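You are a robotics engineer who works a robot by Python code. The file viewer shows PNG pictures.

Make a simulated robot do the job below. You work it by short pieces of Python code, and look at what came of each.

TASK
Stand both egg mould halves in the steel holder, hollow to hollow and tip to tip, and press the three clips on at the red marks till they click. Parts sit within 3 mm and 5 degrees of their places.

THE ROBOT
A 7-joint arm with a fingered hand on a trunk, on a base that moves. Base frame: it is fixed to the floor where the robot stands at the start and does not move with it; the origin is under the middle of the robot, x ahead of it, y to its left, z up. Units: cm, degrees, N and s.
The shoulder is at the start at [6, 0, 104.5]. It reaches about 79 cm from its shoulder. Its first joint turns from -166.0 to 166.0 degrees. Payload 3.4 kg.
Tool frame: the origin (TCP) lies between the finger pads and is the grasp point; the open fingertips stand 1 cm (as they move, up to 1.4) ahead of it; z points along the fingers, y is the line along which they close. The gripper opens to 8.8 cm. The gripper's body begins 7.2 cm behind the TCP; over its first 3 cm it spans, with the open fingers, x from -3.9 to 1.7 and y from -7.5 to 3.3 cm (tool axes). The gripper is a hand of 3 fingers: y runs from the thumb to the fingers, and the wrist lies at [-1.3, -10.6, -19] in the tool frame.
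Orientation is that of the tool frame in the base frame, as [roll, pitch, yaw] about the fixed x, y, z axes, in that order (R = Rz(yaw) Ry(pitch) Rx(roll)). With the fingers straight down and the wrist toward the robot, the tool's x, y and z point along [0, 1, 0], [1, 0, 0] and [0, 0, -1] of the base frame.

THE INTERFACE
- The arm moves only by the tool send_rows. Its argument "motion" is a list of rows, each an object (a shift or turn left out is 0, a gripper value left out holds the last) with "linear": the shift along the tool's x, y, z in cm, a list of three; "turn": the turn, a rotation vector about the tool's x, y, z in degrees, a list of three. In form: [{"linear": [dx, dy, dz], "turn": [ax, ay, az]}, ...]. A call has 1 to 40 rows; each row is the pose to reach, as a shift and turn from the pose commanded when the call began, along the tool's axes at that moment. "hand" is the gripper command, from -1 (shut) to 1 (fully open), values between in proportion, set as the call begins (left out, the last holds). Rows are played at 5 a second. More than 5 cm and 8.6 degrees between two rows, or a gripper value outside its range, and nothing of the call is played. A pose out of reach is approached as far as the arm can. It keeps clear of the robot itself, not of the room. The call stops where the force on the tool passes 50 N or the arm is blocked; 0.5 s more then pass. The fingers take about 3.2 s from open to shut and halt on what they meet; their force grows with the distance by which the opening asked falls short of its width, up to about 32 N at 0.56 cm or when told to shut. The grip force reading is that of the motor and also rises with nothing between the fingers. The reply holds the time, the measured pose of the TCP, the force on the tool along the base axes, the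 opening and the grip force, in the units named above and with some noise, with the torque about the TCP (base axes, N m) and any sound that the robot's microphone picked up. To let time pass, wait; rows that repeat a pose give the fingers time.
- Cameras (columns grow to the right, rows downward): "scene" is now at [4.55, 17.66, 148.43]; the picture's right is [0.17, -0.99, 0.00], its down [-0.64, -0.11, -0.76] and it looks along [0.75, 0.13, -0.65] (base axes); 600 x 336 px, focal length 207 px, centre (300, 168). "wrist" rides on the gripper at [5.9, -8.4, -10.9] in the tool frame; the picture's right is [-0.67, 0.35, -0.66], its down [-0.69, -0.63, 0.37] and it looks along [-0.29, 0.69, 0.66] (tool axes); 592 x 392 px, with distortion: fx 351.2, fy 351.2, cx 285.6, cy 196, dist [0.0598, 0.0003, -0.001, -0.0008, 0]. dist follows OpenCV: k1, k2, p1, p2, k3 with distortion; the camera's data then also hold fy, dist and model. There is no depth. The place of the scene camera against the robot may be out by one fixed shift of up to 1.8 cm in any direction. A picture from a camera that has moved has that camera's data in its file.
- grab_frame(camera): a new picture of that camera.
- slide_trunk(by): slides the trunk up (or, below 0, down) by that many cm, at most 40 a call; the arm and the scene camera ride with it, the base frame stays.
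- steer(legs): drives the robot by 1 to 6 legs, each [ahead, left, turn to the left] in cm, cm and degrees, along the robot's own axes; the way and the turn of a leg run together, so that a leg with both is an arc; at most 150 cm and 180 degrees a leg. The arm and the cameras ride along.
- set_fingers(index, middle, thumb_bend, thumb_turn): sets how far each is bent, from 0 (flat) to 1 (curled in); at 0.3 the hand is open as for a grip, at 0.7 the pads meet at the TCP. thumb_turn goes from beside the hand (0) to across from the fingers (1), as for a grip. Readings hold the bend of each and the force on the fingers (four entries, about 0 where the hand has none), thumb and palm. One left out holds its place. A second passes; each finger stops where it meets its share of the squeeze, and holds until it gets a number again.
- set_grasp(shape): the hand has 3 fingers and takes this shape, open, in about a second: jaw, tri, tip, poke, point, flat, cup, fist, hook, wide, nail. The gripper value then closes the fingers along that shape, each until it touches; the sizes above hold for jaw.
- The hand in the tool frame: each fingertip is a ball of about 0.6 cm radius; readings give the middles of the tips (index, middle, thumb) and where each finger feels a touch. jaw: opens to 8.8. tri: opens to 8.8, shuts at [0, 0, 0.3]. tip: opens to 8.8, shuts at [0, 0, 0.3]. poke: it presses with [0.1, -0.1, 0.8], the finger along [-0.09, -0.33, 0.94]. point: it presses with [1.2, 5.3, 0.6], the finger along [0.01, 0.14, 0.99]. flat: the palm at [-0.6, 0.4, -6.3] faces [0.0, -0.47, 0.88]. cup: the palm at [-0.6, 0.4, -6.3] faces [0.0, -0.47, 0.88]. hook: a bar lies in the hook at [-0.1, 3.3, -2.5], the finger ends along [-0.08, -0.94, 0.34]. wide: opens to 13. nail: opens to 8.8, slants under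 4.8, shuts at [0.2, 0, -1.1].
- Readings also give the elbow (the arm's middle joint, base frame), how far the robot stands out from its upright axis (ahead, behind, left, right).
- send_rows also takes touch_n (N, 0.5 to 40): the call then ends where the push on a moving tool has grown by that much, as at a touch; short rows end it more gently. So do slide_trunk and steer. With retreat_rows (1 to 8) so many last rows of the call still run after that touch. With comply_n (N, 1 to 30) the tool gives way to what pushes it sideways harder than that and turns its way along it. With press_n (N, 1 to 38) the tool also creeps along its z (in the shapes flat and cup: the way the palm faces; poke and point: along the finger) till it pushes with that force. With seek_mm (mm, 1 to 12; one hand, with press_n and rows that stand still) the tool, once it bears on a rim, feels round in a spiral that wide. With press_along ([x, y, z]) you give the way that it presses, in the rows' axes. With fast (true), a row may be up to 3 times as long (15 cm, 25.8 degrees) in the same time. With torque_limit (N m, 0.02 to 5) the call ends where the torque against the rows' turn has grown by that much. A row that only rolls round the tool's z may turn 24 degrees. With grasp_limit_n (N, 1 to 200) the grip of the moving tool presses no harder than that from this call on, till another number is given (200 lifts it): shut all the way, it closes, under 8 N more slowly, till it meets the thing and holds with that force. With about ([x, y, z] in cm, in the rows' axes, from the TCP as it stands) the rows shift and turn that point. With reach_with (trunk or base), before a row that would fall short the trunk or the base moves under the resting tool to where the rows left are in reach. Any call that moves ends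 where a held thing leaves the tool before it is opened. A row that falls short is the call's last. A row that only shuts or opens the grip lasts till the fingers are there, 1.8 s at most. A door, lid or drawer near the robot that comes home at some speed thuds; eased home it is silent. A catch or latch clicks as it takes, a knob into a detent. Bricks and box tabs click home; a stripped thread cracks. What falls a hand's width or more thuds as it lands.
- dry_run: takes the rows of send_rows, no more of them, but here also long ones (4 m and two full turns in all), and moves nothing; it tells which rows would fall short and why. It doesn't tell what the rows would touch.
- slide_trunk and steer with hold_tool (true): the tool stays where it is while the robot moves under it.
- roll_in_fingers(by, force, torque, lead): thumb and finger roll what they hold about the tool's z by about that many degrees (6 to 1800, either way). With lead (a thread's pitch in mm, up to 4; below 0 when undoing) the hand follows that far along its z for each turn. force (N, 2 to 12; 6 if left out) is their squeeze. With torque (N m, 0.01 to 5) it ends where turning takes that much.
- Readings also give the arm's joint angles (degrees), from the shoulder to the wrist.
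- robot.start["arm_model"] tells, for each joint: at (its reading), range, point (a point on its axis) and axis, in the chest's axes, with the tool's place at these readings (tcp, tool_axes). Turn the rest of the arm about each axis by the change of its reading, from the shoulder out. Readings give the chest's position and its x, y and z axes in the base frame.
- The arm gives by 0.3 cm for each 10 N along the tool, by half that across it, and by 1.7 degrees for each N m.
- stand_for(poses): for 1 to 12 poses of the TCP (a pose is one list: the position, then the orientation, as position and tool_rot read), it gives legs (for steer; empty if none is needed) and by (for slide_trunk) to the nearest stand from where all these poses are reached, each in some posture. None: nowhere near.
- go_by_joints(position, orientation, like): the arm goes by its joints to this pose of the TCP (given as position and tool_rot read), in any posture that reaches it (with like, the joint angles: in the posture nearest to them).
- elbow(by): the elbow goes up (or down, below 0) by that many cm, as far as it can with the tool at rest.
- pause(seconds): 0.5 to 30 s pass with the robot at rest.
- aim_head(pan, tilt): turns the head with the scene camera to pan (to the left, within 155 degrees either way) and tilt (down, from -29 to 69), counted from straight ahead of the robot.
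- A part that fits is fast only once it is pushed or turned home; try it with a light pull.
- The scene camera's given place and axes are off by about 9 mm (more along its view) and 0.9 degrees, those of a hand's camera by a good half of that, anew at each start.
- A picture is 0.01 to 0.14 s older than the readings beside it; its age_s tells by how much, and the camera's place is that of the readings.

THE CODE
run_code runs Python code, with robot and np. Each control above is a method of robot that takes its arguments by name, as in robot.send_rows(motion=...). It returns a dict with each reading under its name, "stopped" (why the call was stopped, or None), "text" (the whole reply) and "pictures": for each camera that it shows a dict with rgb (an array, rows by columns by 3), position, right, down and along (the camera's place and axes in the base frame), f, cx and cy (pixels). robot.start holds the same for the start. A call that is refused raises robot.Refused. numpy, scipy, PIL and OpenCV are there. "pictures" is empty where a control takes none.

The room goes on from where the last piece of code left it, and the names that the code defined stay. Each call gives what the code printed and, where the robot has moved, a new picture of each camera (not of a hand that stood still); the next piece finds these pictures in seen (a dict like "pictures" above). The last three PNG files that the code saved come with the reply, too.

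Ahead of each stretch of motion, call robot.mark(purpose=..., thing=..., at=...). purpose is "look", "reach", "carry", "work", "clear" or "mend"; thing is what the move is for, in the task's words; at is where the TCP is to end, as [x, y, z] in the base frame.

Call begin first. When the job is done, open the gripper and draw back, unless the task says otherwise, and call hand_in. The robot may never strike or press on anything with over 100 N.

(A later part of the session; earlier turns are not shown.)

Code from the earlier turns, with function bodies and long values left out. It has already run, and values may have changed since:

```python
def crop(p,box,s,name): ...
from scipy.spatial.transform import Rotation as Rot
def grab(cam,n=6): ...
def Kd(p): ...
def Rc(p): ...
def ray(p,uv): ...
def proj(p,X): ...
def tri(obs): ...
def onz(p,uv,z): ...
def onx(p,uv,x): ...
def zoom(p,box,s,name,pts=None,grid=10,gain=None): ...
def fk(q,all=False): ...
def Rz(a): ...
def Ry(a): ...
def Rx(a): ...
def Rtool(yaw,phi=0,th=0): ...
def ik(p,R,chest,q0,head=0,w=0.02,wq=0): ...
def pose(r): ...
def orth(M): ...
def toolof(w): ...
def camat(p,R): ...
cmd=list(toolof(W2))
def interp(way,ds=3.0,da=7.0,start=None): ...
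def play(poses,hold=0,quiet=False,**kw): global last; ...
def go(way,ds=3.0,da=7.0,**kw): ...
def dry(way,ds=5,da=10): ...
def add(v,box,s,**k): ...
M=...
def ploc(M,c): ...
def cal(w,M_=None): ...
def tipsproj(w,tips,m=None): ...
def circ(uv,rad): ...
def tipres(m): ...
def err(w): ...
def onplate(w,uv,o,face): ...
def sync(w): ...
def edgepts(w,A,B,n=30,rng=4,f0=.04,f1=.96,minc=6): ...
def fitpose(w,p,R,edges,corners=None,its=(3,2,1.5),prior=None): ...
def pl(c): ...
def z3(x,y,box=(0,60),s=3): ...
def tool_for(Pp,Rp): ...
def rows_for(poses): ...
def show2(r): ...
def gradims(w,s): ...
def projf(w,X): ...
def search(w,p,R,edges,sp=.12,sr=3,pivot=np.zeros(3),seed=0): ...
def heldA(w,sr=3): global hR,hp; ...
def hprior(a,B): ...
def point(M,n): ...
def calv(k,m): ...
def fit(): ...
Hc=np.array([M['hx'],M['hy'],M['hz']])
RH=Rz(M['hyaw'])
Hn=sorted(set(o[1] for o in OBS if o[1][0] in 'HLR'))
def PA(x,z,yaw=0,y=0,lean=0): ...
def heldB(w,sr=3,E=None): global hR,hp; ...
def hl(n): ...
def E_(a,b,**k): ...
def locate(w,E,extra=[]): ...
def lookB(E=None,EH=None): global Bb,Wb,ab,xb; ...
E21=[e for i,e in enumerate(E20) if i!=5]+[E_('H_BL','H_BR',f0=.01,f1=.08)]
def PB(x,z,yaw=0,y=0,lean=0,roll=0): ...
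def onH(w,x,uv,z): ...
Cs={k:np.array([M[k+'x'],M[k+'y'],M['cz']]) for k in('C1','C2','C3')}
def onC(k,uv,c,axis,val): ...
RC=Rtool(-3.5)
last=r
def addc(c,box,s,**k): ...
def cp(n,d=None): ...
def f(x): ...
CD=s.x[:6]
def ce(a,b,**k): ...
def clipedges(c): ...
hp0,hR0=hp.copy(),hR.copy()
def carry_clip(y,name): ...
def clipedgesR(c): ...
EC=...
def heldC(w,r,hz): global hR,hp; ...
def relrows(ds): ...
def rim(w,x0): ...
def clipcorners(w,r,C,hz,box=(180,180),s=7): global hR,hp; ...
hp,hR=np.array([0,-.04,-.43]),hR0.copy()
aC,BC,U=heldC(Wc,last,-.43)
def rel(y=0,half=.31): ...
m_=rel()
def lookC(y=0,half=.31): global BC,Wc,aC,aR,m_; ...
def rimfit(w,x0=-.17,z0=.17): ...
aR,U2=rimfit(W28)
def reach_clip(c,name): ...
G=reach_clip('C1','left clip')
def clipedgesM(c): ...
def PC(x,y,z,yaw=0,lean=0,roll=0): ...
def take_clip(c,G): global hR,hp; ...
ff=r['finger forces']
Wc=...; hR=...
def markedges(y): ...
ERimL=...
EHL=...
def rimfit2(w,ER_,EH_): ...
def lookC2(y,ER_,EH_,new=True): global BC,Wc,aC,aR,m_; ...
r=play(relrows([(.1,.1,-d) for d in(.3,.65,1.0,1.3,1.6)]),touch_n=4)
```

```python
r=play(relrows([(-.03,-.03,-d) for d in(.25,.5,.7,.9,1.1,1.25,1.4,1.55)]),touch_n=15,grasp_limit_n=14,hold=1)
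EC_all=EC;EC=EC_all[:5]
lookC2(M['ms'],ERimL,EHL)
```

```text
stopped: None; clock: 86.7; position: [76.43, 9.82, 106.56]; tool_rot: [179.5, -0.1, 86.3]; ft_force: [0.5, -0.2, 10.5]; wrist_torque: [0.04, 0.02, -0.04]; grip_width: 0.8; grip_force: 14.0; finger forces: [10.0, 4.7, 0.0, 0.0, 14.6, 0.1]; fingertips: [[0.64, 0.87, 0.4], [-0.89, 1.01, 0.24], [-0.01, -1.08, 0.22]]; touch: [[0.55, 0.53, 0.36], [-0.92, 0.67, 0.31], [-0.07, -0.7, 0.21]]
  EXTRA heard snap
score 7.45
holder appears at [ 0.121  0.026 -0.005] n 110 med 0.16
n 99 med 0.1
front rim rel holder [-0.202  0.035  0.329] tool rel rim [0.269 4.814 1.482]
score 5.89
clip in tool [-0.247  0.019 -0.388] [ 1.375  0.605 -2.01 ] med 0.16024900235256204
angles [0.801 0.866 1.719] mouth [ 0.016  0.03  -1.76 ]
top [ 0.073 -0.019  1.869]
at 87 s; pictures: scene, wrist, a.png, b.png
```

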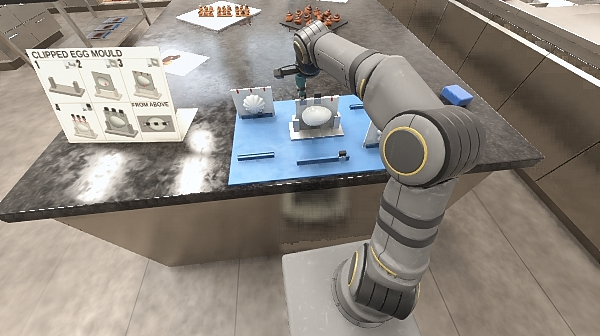

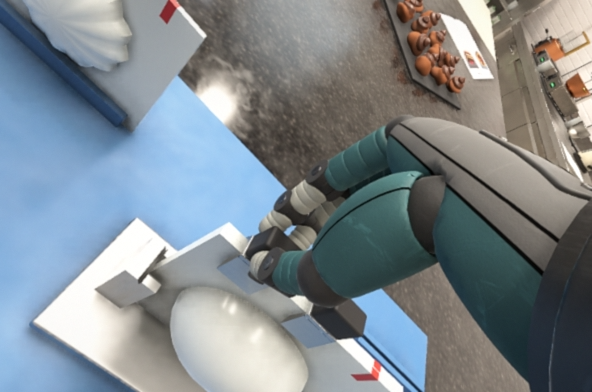

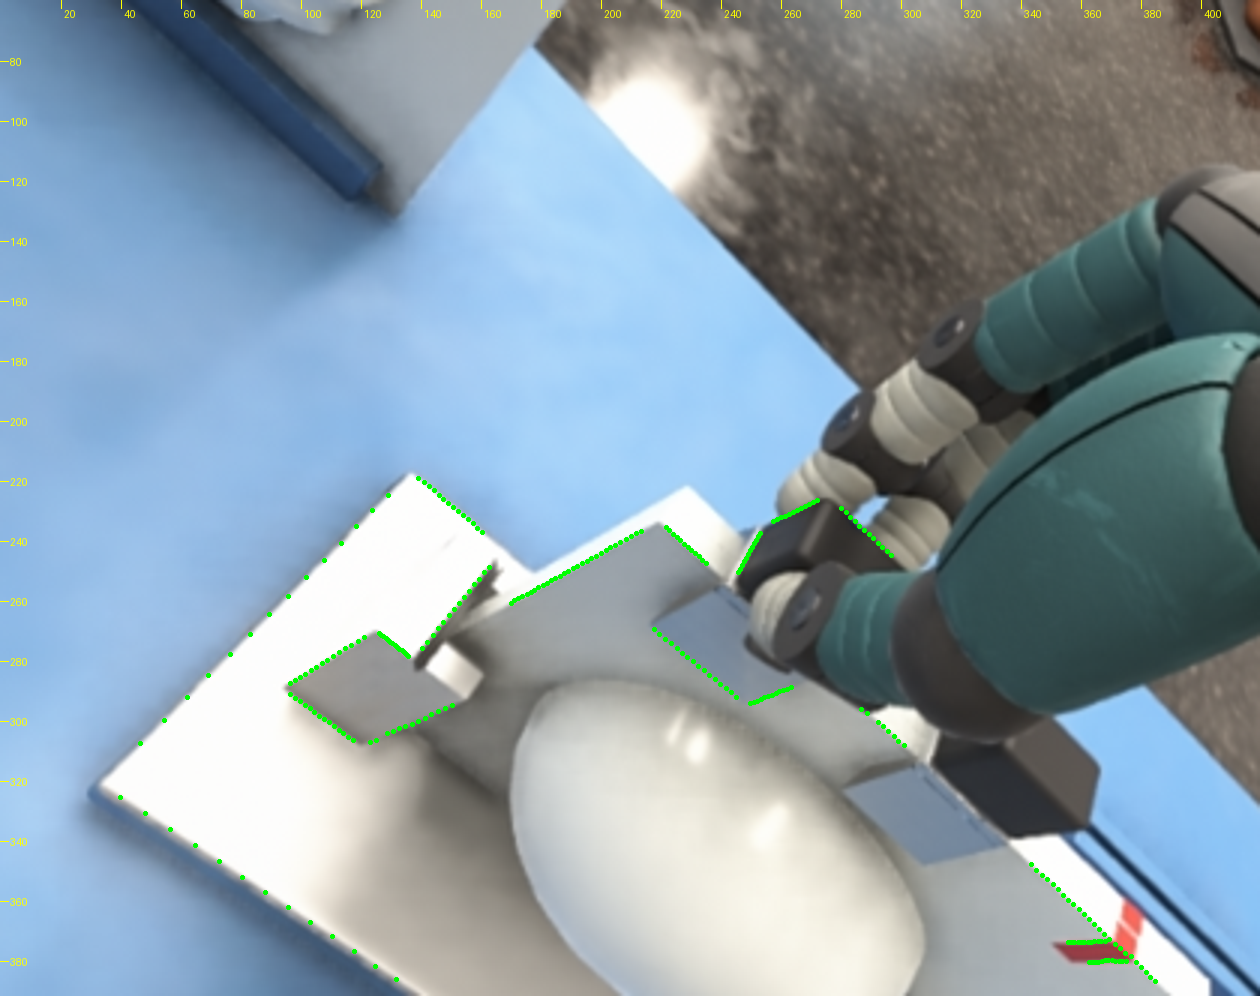

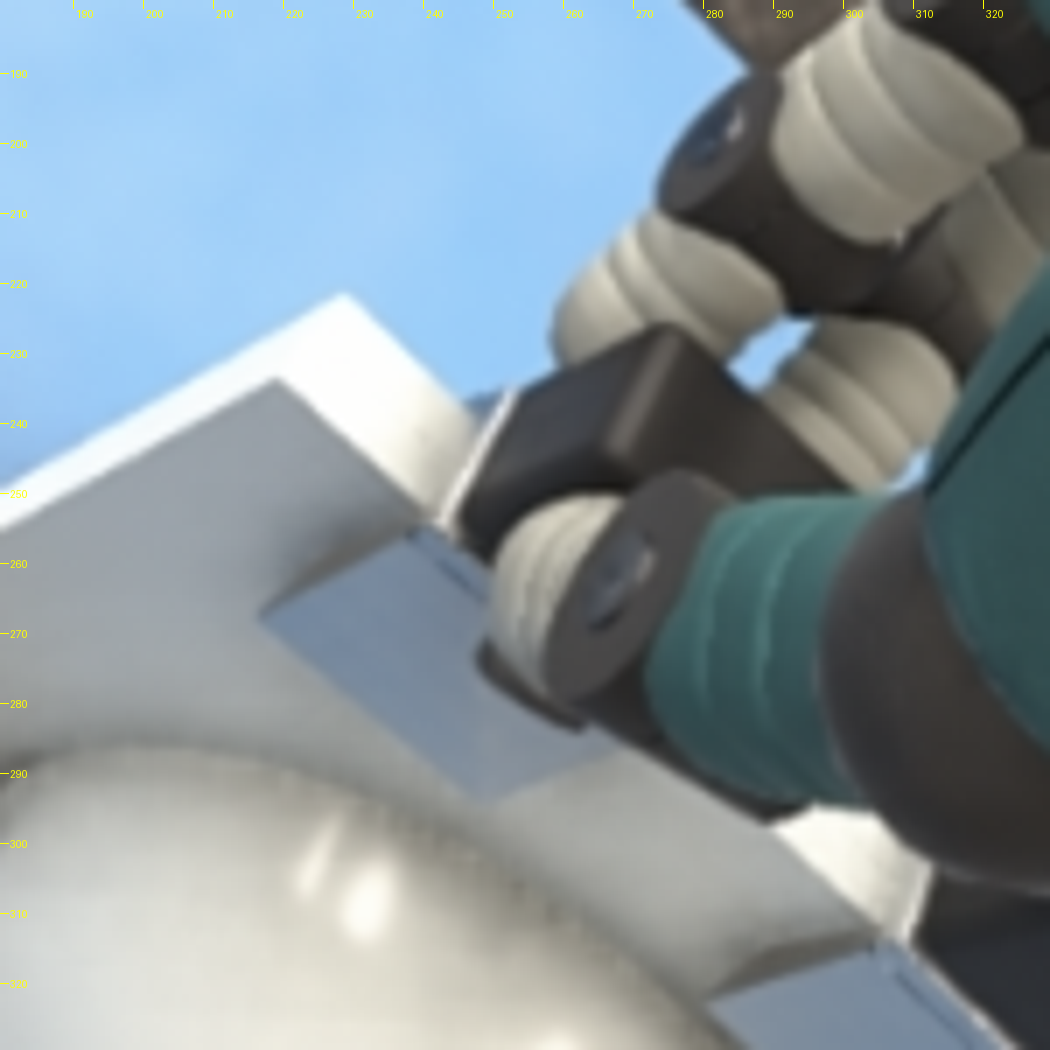

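```python
r=play(relrows([(0,0,.35),(0,0,.65),(0,0,.88)]),hold=2,grasp_limit_n=10)
lookC2(M['ms'],ERimL,EHL)
if m_[2]<-1.6:
    r=play(relrows([(0,0,-.25),(0,0,-.48)]),hold=1)
    robot.mark(purpose='clear',thing='left clip',at=(cmd[0]+[0,0,2.6]).tolist())
    r=play([tuple(cmd)],hand=-0.3)
    W30=grab('wrist',8);aR,U2=rimfit2(W30,ERimL,EHL)
    zoom(W30,(0,60,420,392),3,'c.png',grid=20)
    G=reach_clip('C3','right clip')
    W31=grab('wrist',8);err(W31)
    x31,U=locate(W31,clipedgesM('C3')+[E_('H_FL','H_FR',f0=.02,f1=.4)]);print('true-cmd',toolof(W31)[0]-x31-cmd[0])
    zoom(W31,(100,100,400,392),4,'b.png',grid=20,pts=U)
```

```text
stopped: None; clock: 87.8; position: [76.39, 9.8, 106.84]; tool_rot: [179.8, -0.1, 86.3]; ft_force: [0.5, 0.1, -1.6]; mean force: [-0.23, -0.94, -1.65]; wrist_torque: [-0.03, 0.03, 0.01]; grip_width: 0.91; grip_force: 10.2; finger forces: [6.1, 2.7, 0.1, 0.0, 8.9, 0.0]; fingertips: [[0.64, 0.87, 0.4], [-0.89, 1.01, 0.24], [0.13, -1.16, 0.13]]; touch: [[0.61, 0.55, 0.4], [-0.86, 0.61, 0.3], [0.03, -0.9, 0.07]]
score 7.0
holder appears at [ 0.079  0.025 -0.134] n 110 med 0.17
n 98 med 0.1
front rim rel holder [-0.287  0.131  0.614] tool rel rim [0.315 4.795 1.591]
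score 6.04
clip in tool [-0.189 -0.102 -0.35 ] [ 0.425  0.665 -2.259] med 0.149761417419105
angles [0.831 0.311 2.034] mouth [-0.02   0.072 -1.689]
top [0.002 0.02  1.94 ]
stopped: None; clock: 88.6; position: [76.34, 9.75, 106.56]; tool_rot: [179.8, -0.2, 86.4]; ft_force: [-0.3, 0.5, 1.7]; wrist_torque: [0.01, -0.02, 0.01]; grip_width: 0.87; grip_force: 9.7; finger forces: [6.5, 3.1, 0.1, 0.1, 9.2, 0.0]; fingertips: [[0.51, 0.92, 0.35], [-0.89, 1.01, 0.24], [0.13, -1.16, 0.13]]; touch: [[0.51, 0.49, 0.35], [-0.9, 0.6, 0.31], [0.14, -0.8, 0.28]]
stopped: None; clock: 90.0; position: [76.37, 9.72, 106.46]; tool_rot: [179.8, -0.1, 86.3]; ft_force: [0.1, -0.5, 0.2]; mean force: [0.3, 0.25, 0.76]; wrist_torque: [-0.01, 0.01, -0.03]; grip_width: 3.05; grip_force: 0.0; finger forces: [0.0, 0.0, 0.1, 0.1, 0.1, 0.0]; fingertips: [[0.46, 2.17, 0.28], [-0.86, 2.08, 0.33], [-0.05, -2.25, 0.25]]
score 6.89
holder appears at [-0.05   0.004 -0.07 ] n 111 med 0.16
n 96 med 0.06
front rim rel holder [-0.268  0.083  0.273] tool rel rim [0.241 4.783 1.474]
14 every row is in reach
fingertips at the last pose, as now be
stopped: None; clock: 94.1; position: [60.53, -0.01, 97.45]; tool_rot: [179.9, 0.0, 86.4]; ft_force: [-0.3, -0.2, 0.1]; wrist_torque: [-0.01, -0.01, 0.01]; grip_width: 3.06; grip_force: 0.0; finger forces: [0.1, 0.0, 0.1, 0.0, 0.1, 0.0]; fingertips: [[0.46, 2.17, 0.28], [-0.86, 2.08, 0.33], [-0.05, -2.25, 0.25]]
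tool [60.637 -0.09  97.457] minus cmd [-0.095  0.012  0.015] rot(base) [ 0.146 -0.167 -0.258]
score 7.68
holder appears at [ 0.101 -0.011 -0.122] n 71 med 0.12
true-cmd [-0.195  0.029  0.137]
at 94 s; pictures: scene, wrist, a.png, c.png, b.png
```

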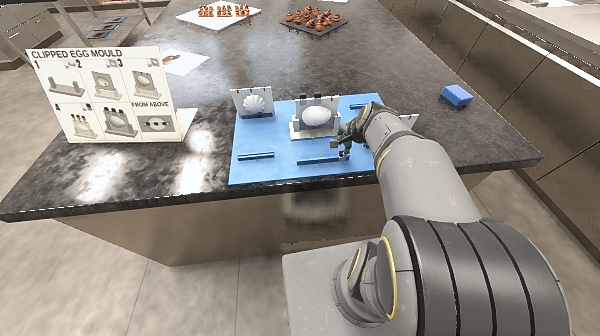

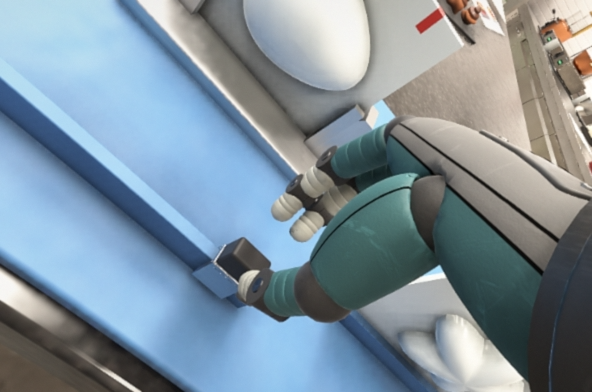

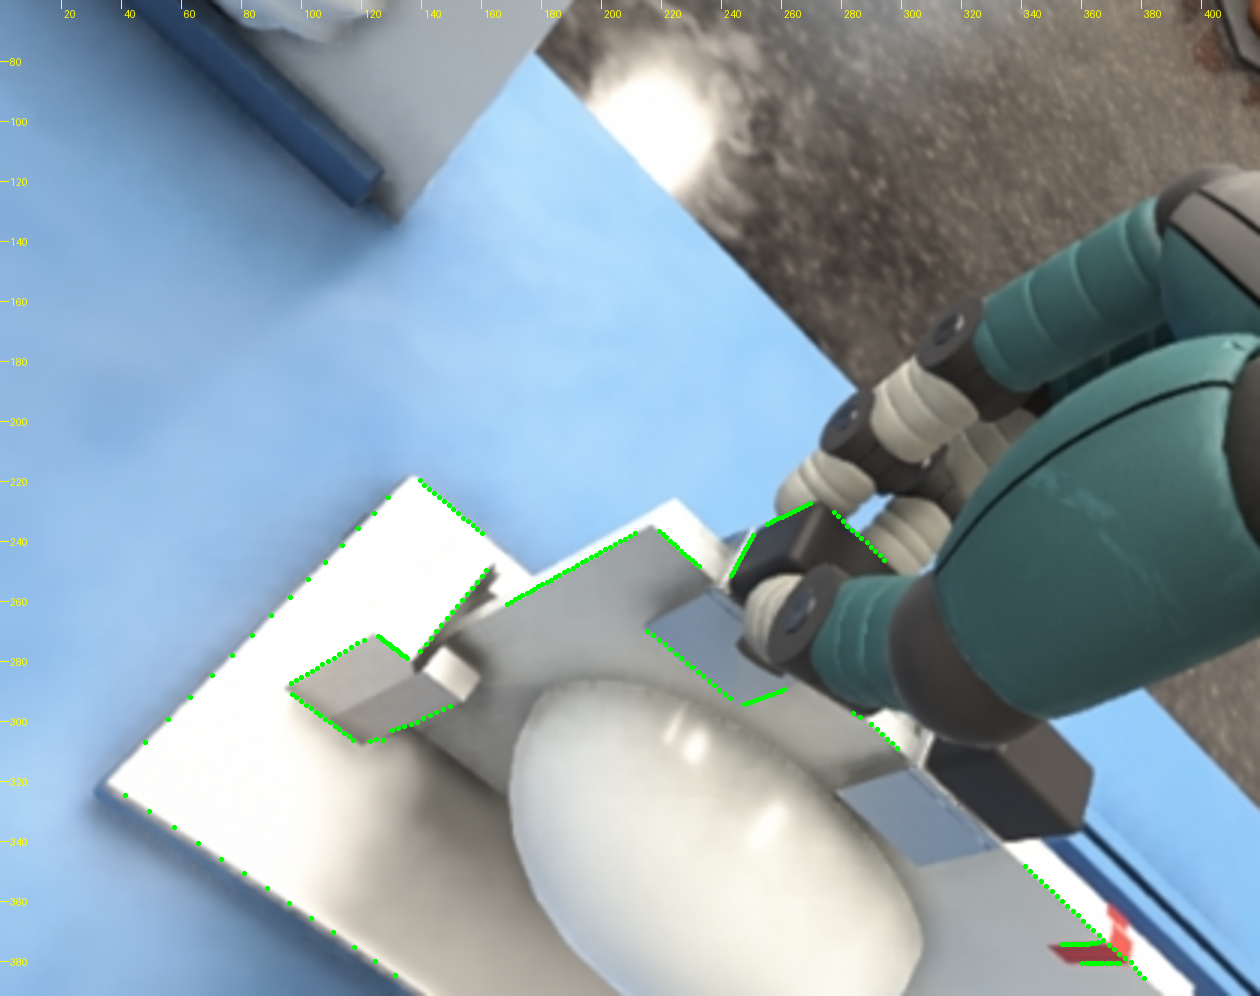

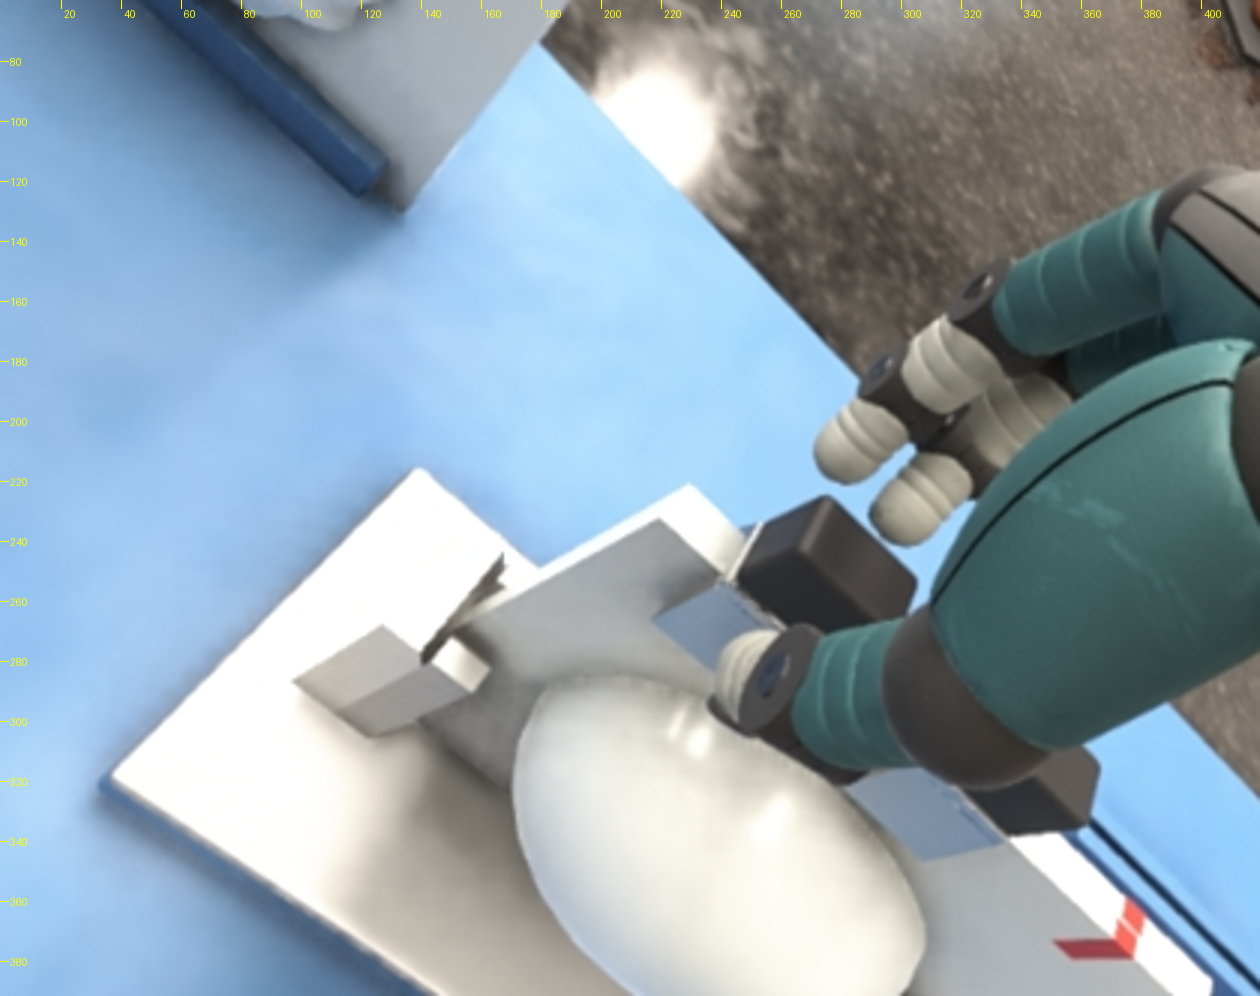

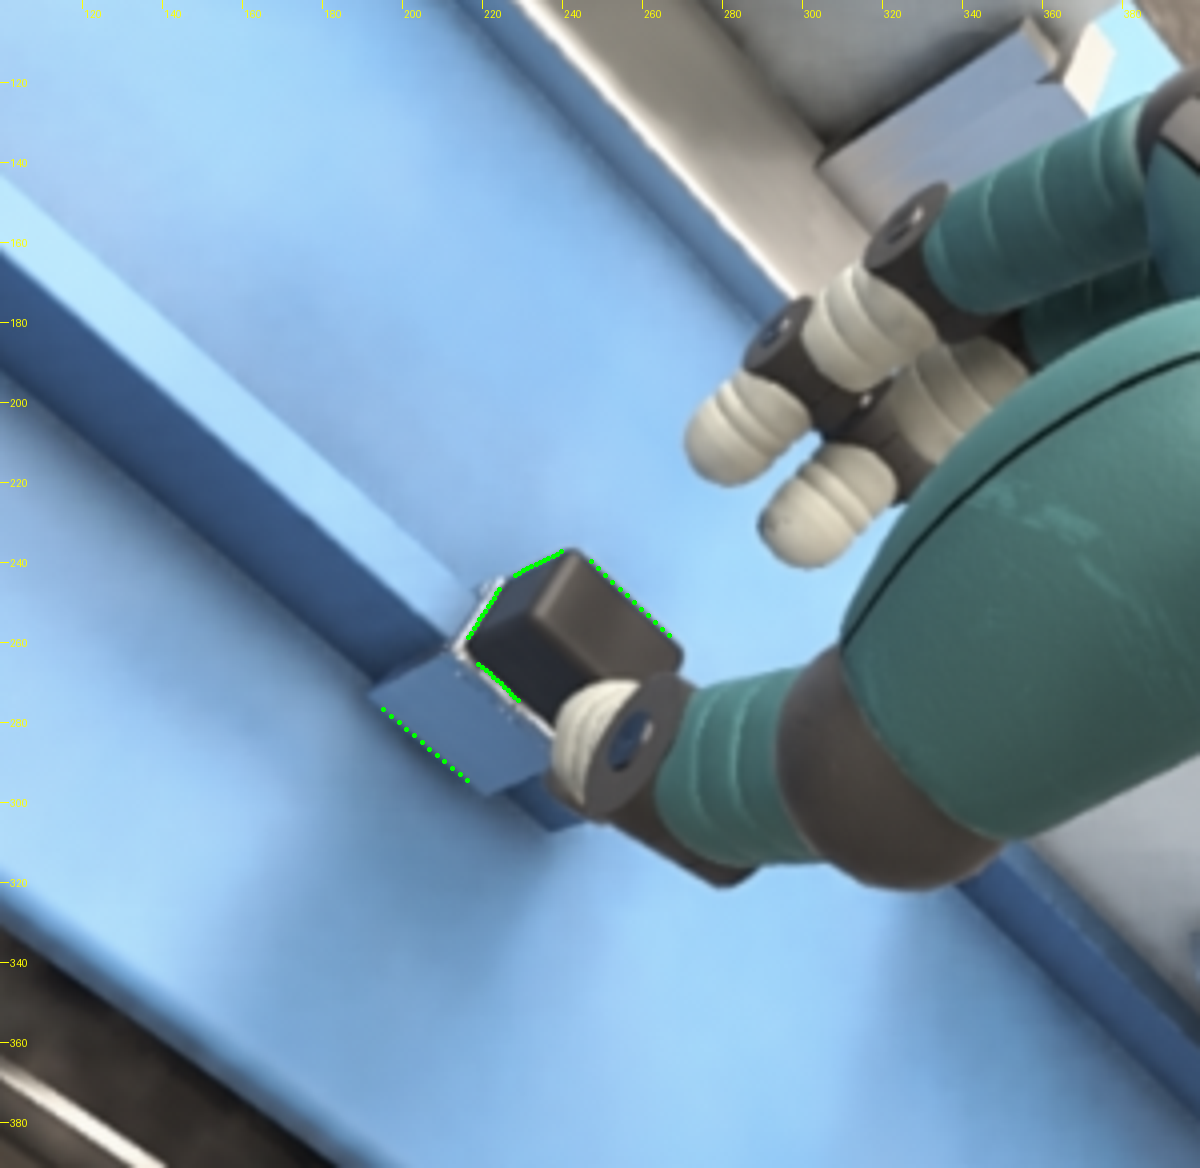

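```python
cmd[0]=cmd[0]+[-0.17,0.06,0.03]
r=take_clip('C3',G)
ff=r['finger forces']
if ff[0]>1.5 and ff[1]>1.5 and r['grip_width']>.3:
    hR=hR0.copy()
    r=carry_clip(-M['ms'],'right clip')
    Wc=grab('wrist',10)
    zoom(Wc,(0,60,420,392),3,'a.png',grid=20,pts=proj(cal(Wc),[point(M,n) for n in Hn]))
    zoom(Wc,(180,180,330,330),7,'b.png')
```

```text
stopped: None; clock: 95.2; position: [60.82, 0.1, 94.88]; tool_rot: [179.9, 0.0, 86.4]; ft_force: [-0.4, 0.0, -0.6]; wrist_torque: [0.02, 0.01, 0.02]; grip_width: 3.06; grip_force: 0.1; finger forces: [0.1, 0.1, 0.1, 0.0, 0.0, 0.0]; fingertips: [[0.46, 2.17, 0.28], [-0.86, 2.08, 0.33], [-0.05, -2.25, 0.25]]
stopped: None; clock: 97.0; position: [60.83, 0.08, 94.88]; tool_rot: [179.9, 0.0, 86.4]; ft_force: [1.3, 0.0, 0.4]; mean force: [0.51, -0.16, 0.15]; wrist_torque: [-0.01, -0.05, 0.02]; grip_width: 0.9; grip_force: 9.8; finger forces: [6.0, 3.5, 0.0, 0.0, 8.8, 0.1]; fingertips: [[0.66, 0.8, 0.27], [-0.9, 0.91, 0.36], [0.13, -1.18, 0.22]]; touch: [[0.59, 0.54, 0.3], [-0.89, 0.49, 0.27], [-0.08, -0.9, 0.18]]
score 6.87
clip in tool [-0.229 -0.129 -0.404] [-0.288  1.268 -0.728] med 0.10358175103367409
14 every row is in reach
fingertips at the last pose, as now be
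stopped: None; clock: 100.9; position: [76.1, 0.43, 109.1]; tool_rot: [179.8, 0.0, 86.3]; ft_force: [-0.2, -0.3, -1.1]; wrist_torque: [0.03, 0.05, 0.01]; grip_width: 0.88; grip_force: 9.8; finger forces: [5.9, 3.0, 0.0, 0.1, 9.1, 0.0]; fingertips: [[0.66, 0.8, 0.27], [-0.9, 0.91, 0.36], [0.04, -1.18, 0.18]]; touch: [[0.6, 0.51, 0.32], [-0.92, 0.47, 0.38], [0.05, -0.73, 0.23]]
at 101 s; pictures: scene, wrist, c.png, a.png, b.png
```

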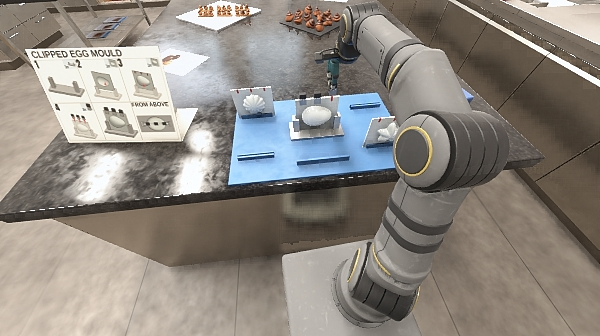

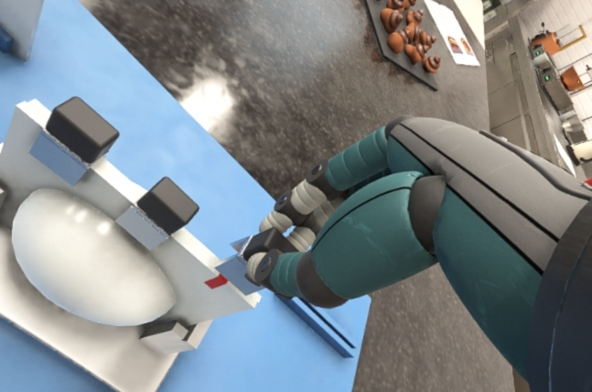

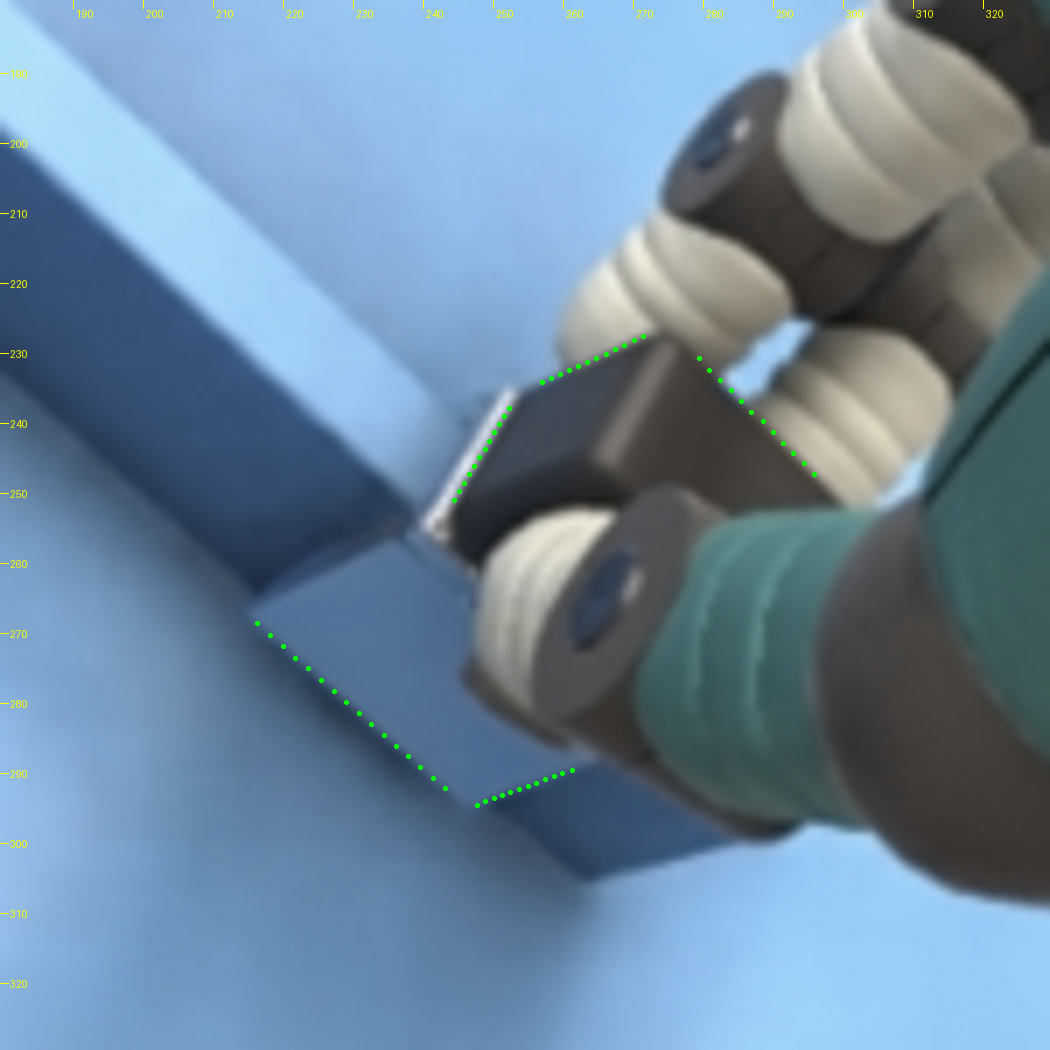

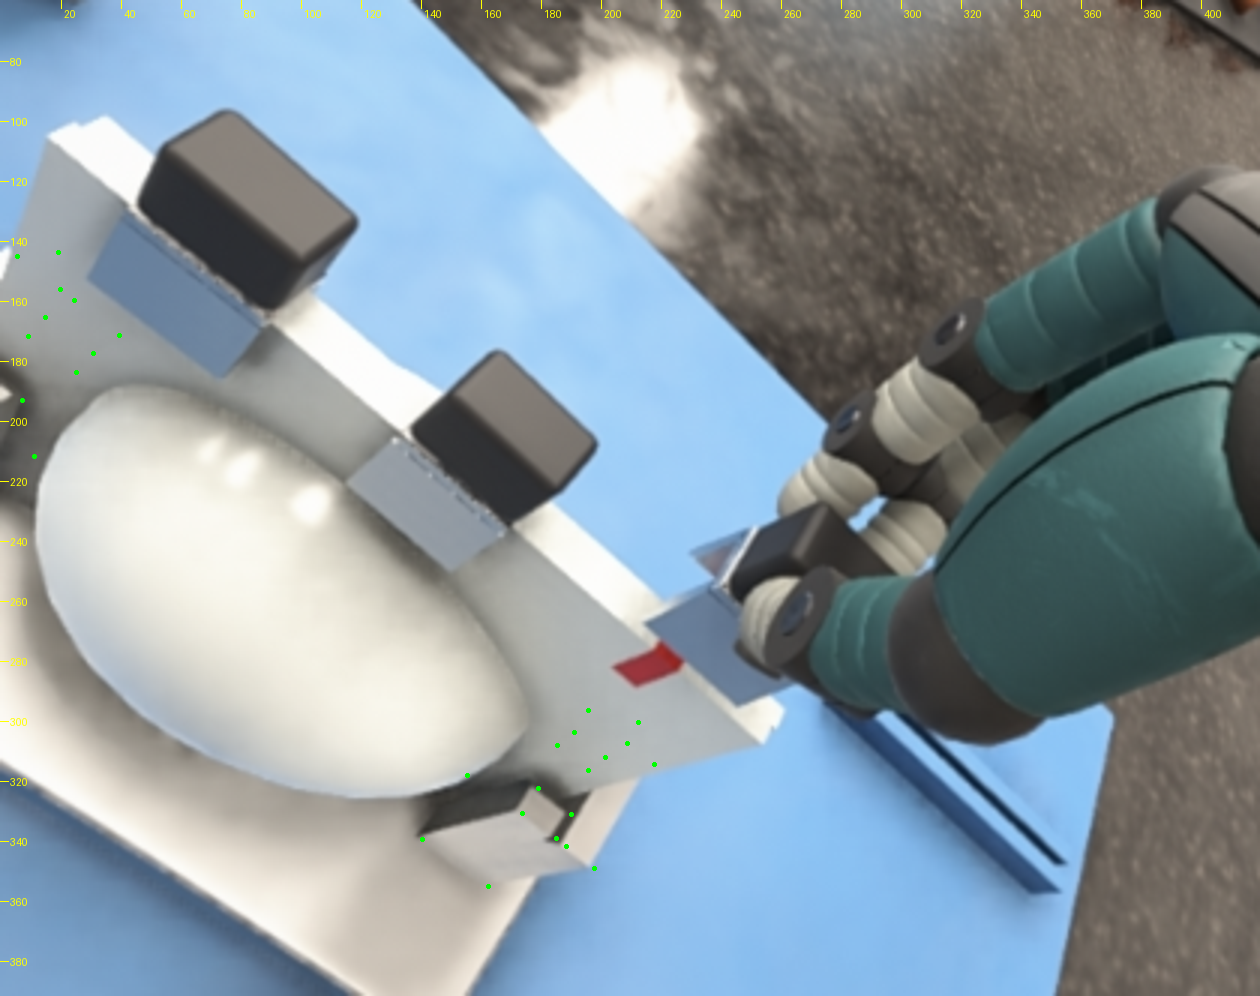

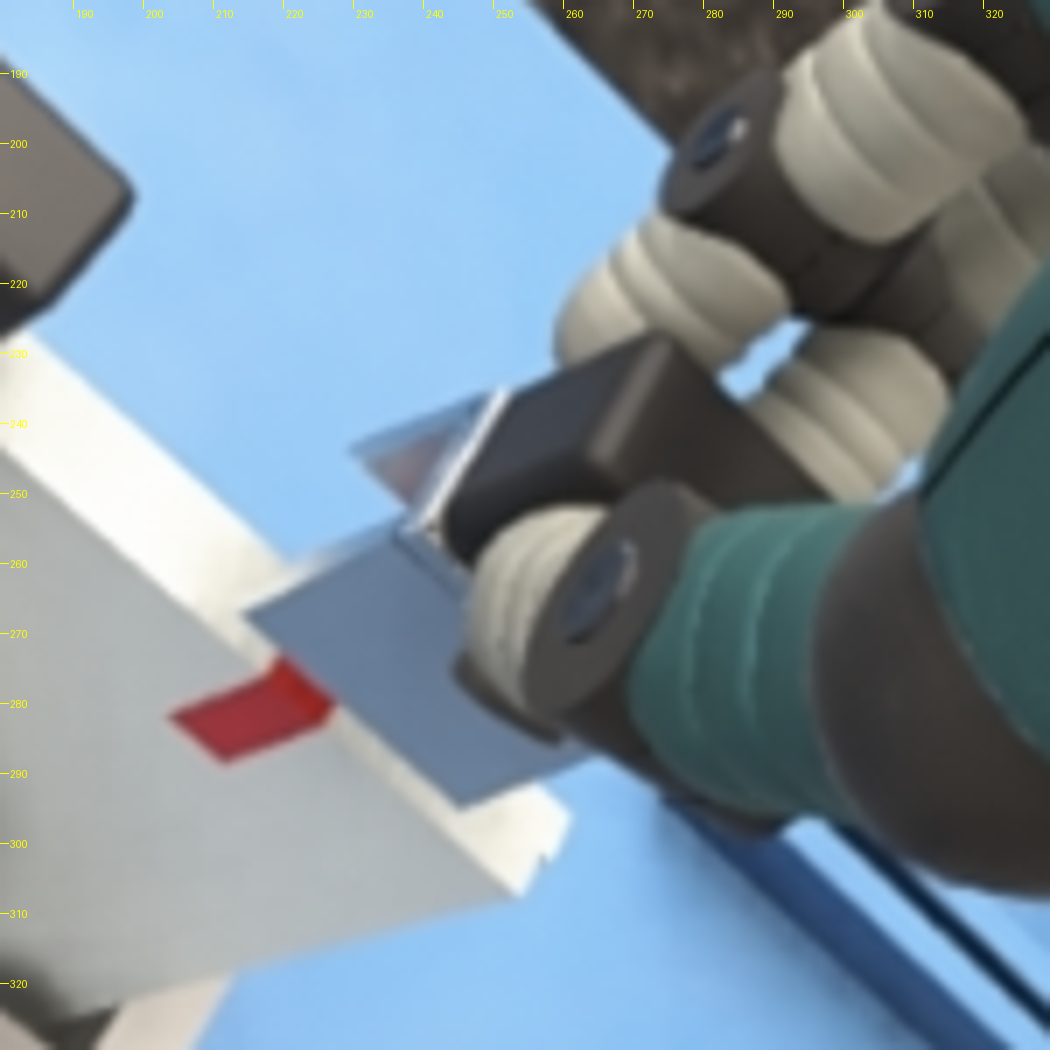

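```python
ERimR=[(pl('tlf'),pl('trf'),dict(f0=.01,f1=.07,n=12)),(pl('tlf'),pl('trf'),dict(f0=.28,f1=.38,n=14)),(pl('tlf'),pl('trf'),dict(f0=.6,f1=.72,n=16)),(pl('tlf'),pl('blf'),dict(f1=.3)),(pl('trf'),pl('brf'),dict(f0=.08,f1=.4))]
EHR=[E_('R_FIT','R_FIB'),E_('R_FOT','R_BOT',f1=.7),E_('R_FOT','R_FOB',f1=.4),E_('H_FR','H_BR',f0=.1,f1=.45),E_('H_FL','H_FR',f0=.35,f1=.85,n=25),E_('R_FIT','R_FmIT',n=6)]
EC=EC_all
lookC2(-M['ms'],ERimR,EHR,False)
```

```text
score 6.55
holder appears at [-0.006  0.122 -0.083] n 80 med 0.31
n 95 med 0.14
front rim rel holder [-0.232  0.081  0.36 ] tool rel rim [ 0.419 -4.484  4.144]
score 6.99
clip in tool [-0.188 -0.117 -0.375] [ 0.555  0.448 -0.429] med 0.21866494335754463
angles [0.673 0.334 0.134] mouth [ 0.068 -0.046  0.888]
top [ 0.089 -0.088  4.518]
at 101 s; pictures: a.png, b.png
```

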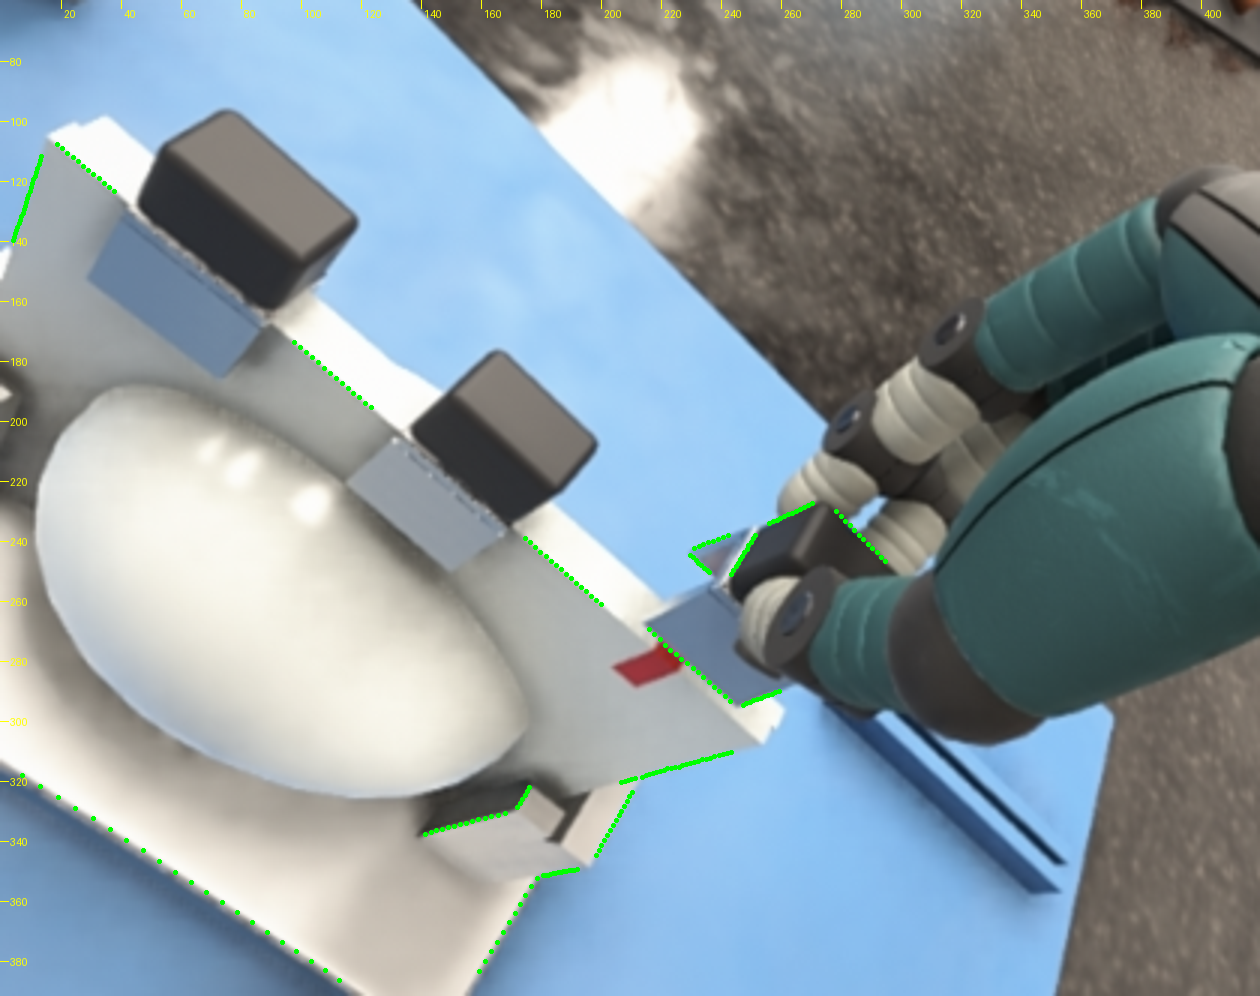

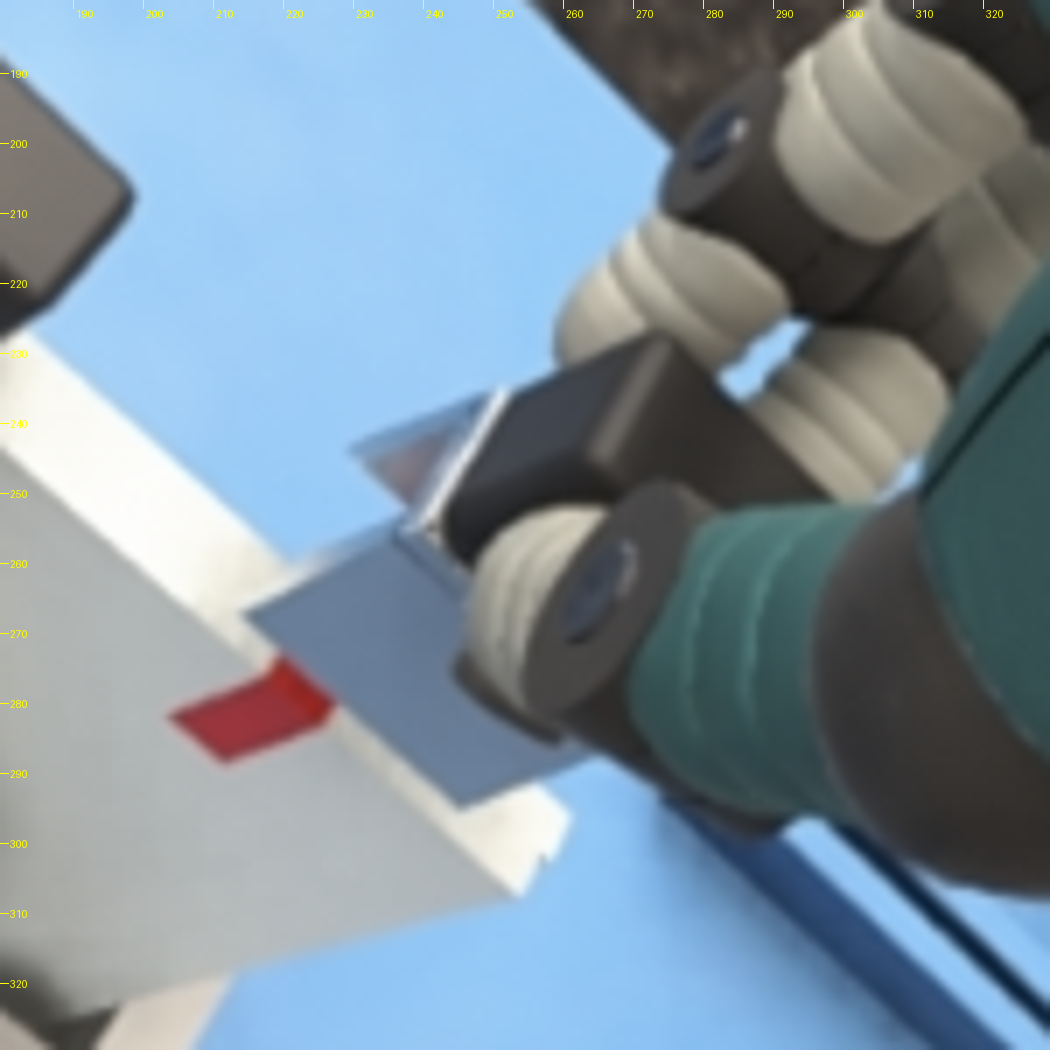

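```python
robot.mark(purpose='work',thing='right clip',at=(cmd[0]+[-0.05,0.03,-2.7]).tolist())
r=play(relrows([(-.05,.02,-d) for d in(.3,.65,1.0,1.3,1.6)]),touch_n=4)
EC=EC_all[:5]
lookC2(-M['ms'],ERimR,EHR)
ang=Rot.from_matrix(RH.T@BC).as_euler('xyz',degrees=True)
if r['stopped'] is None and m_[2]<-.5 and abs(m_[1])<.2 and np.abs(ang).max()<4.5:
    tot=1.77+m_[2]+.53
    r=play(relrows([(0,-.5*m_[1],-d*tot/1.55) for d in(.25,.5,.7,.9,1.1,1.25,1.4,1.55)]),touch_n=15,grasp_limit_n=14,hold=1)
    lookC2(-M['ms'],ERimR,EHR)
```

```text
stopped: None; clock: 102.4; position: [75.94, 0.55, 107.58]; tool_rot: [179.8, 0.0, 86.3]; ft_force: [0.2, 0.4, 0.3]; wrist_torque: [-0.04, 0.0, -0.01]; grip_width: 0.88; grip_force: 10.4; finger forces: [6.0, 3.0, 0.1, 0.1, 9.0, 0.0]; fingertips: [[0.66, 0.8, 0.27], [-0.9, 0.91, 0.36], [0.04, -1.18, 0.18]]; touch: [[0.63, 0.55, 0.24], [-0.89, 0.47, 0.34], [0.07, -0.85, 0.19]]
score 6.54
holder appears at [ 0.032 -0.121 -0.156] n 82 med 0.32
n 74 med 0.04
front rim rel holder [-0.319  0.16   0.438] tool rel rim [ 0.392 -4.457  2.474]
score 6.71
clip in tool [-0.201 -0.118 -0.376] [ 0.762  1.493 -0.81 ] med 0.23672779943367733
angles [1.644 0.557 0.541] mouth [ 0.026  0.03  -0.778]
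top [ 0.062 -0.074  2.85 ]
stopped: None; clock: 104.4; position: [75.83, 0.53, 106.53]; tool_rot: [179.5, -0.1, 86.3]; ft_force: [0.4, 1.5, 9.5]; wrist_torque: [0.01, -0.01, -0.02]; grip_width: 0.75; grip_force: 13.6; finger forces: [9.6, 5.3, 0.0, 0.0, 14.7, 0.0]; fingertips: [[0.61, 0.75, 0.38], [-0.89, 0.85, 0.33], [0.04, -1.18, 0.18]]; touch: [[0.64, 0.44, 0.45], [-0.86, 0.5, 0.46], [0.04, -0.76, 0.16]]
  EXTRA heard snap
score 6.53
holder appears at [ 0.136 -0.13  -0.115] n 82 med 0.29
n 69 med 0.04
front rim rel holder [ 0.112 -0.332 -0.34 ] tool rel rim [-0.118 -4.021  2.063]
score 6.37
clip in tool [-0.18  -0.073 -0.459] [0.983 0.569 0.65 ] med 0.10747957146440029
angles [ 0.722  0.306 -0.855] mouth [-0.426  0.429 -1.109]
top [-0.407  0.383  2.521]
at 104 s; pictures: scene, wrist, a.png, b.png
```

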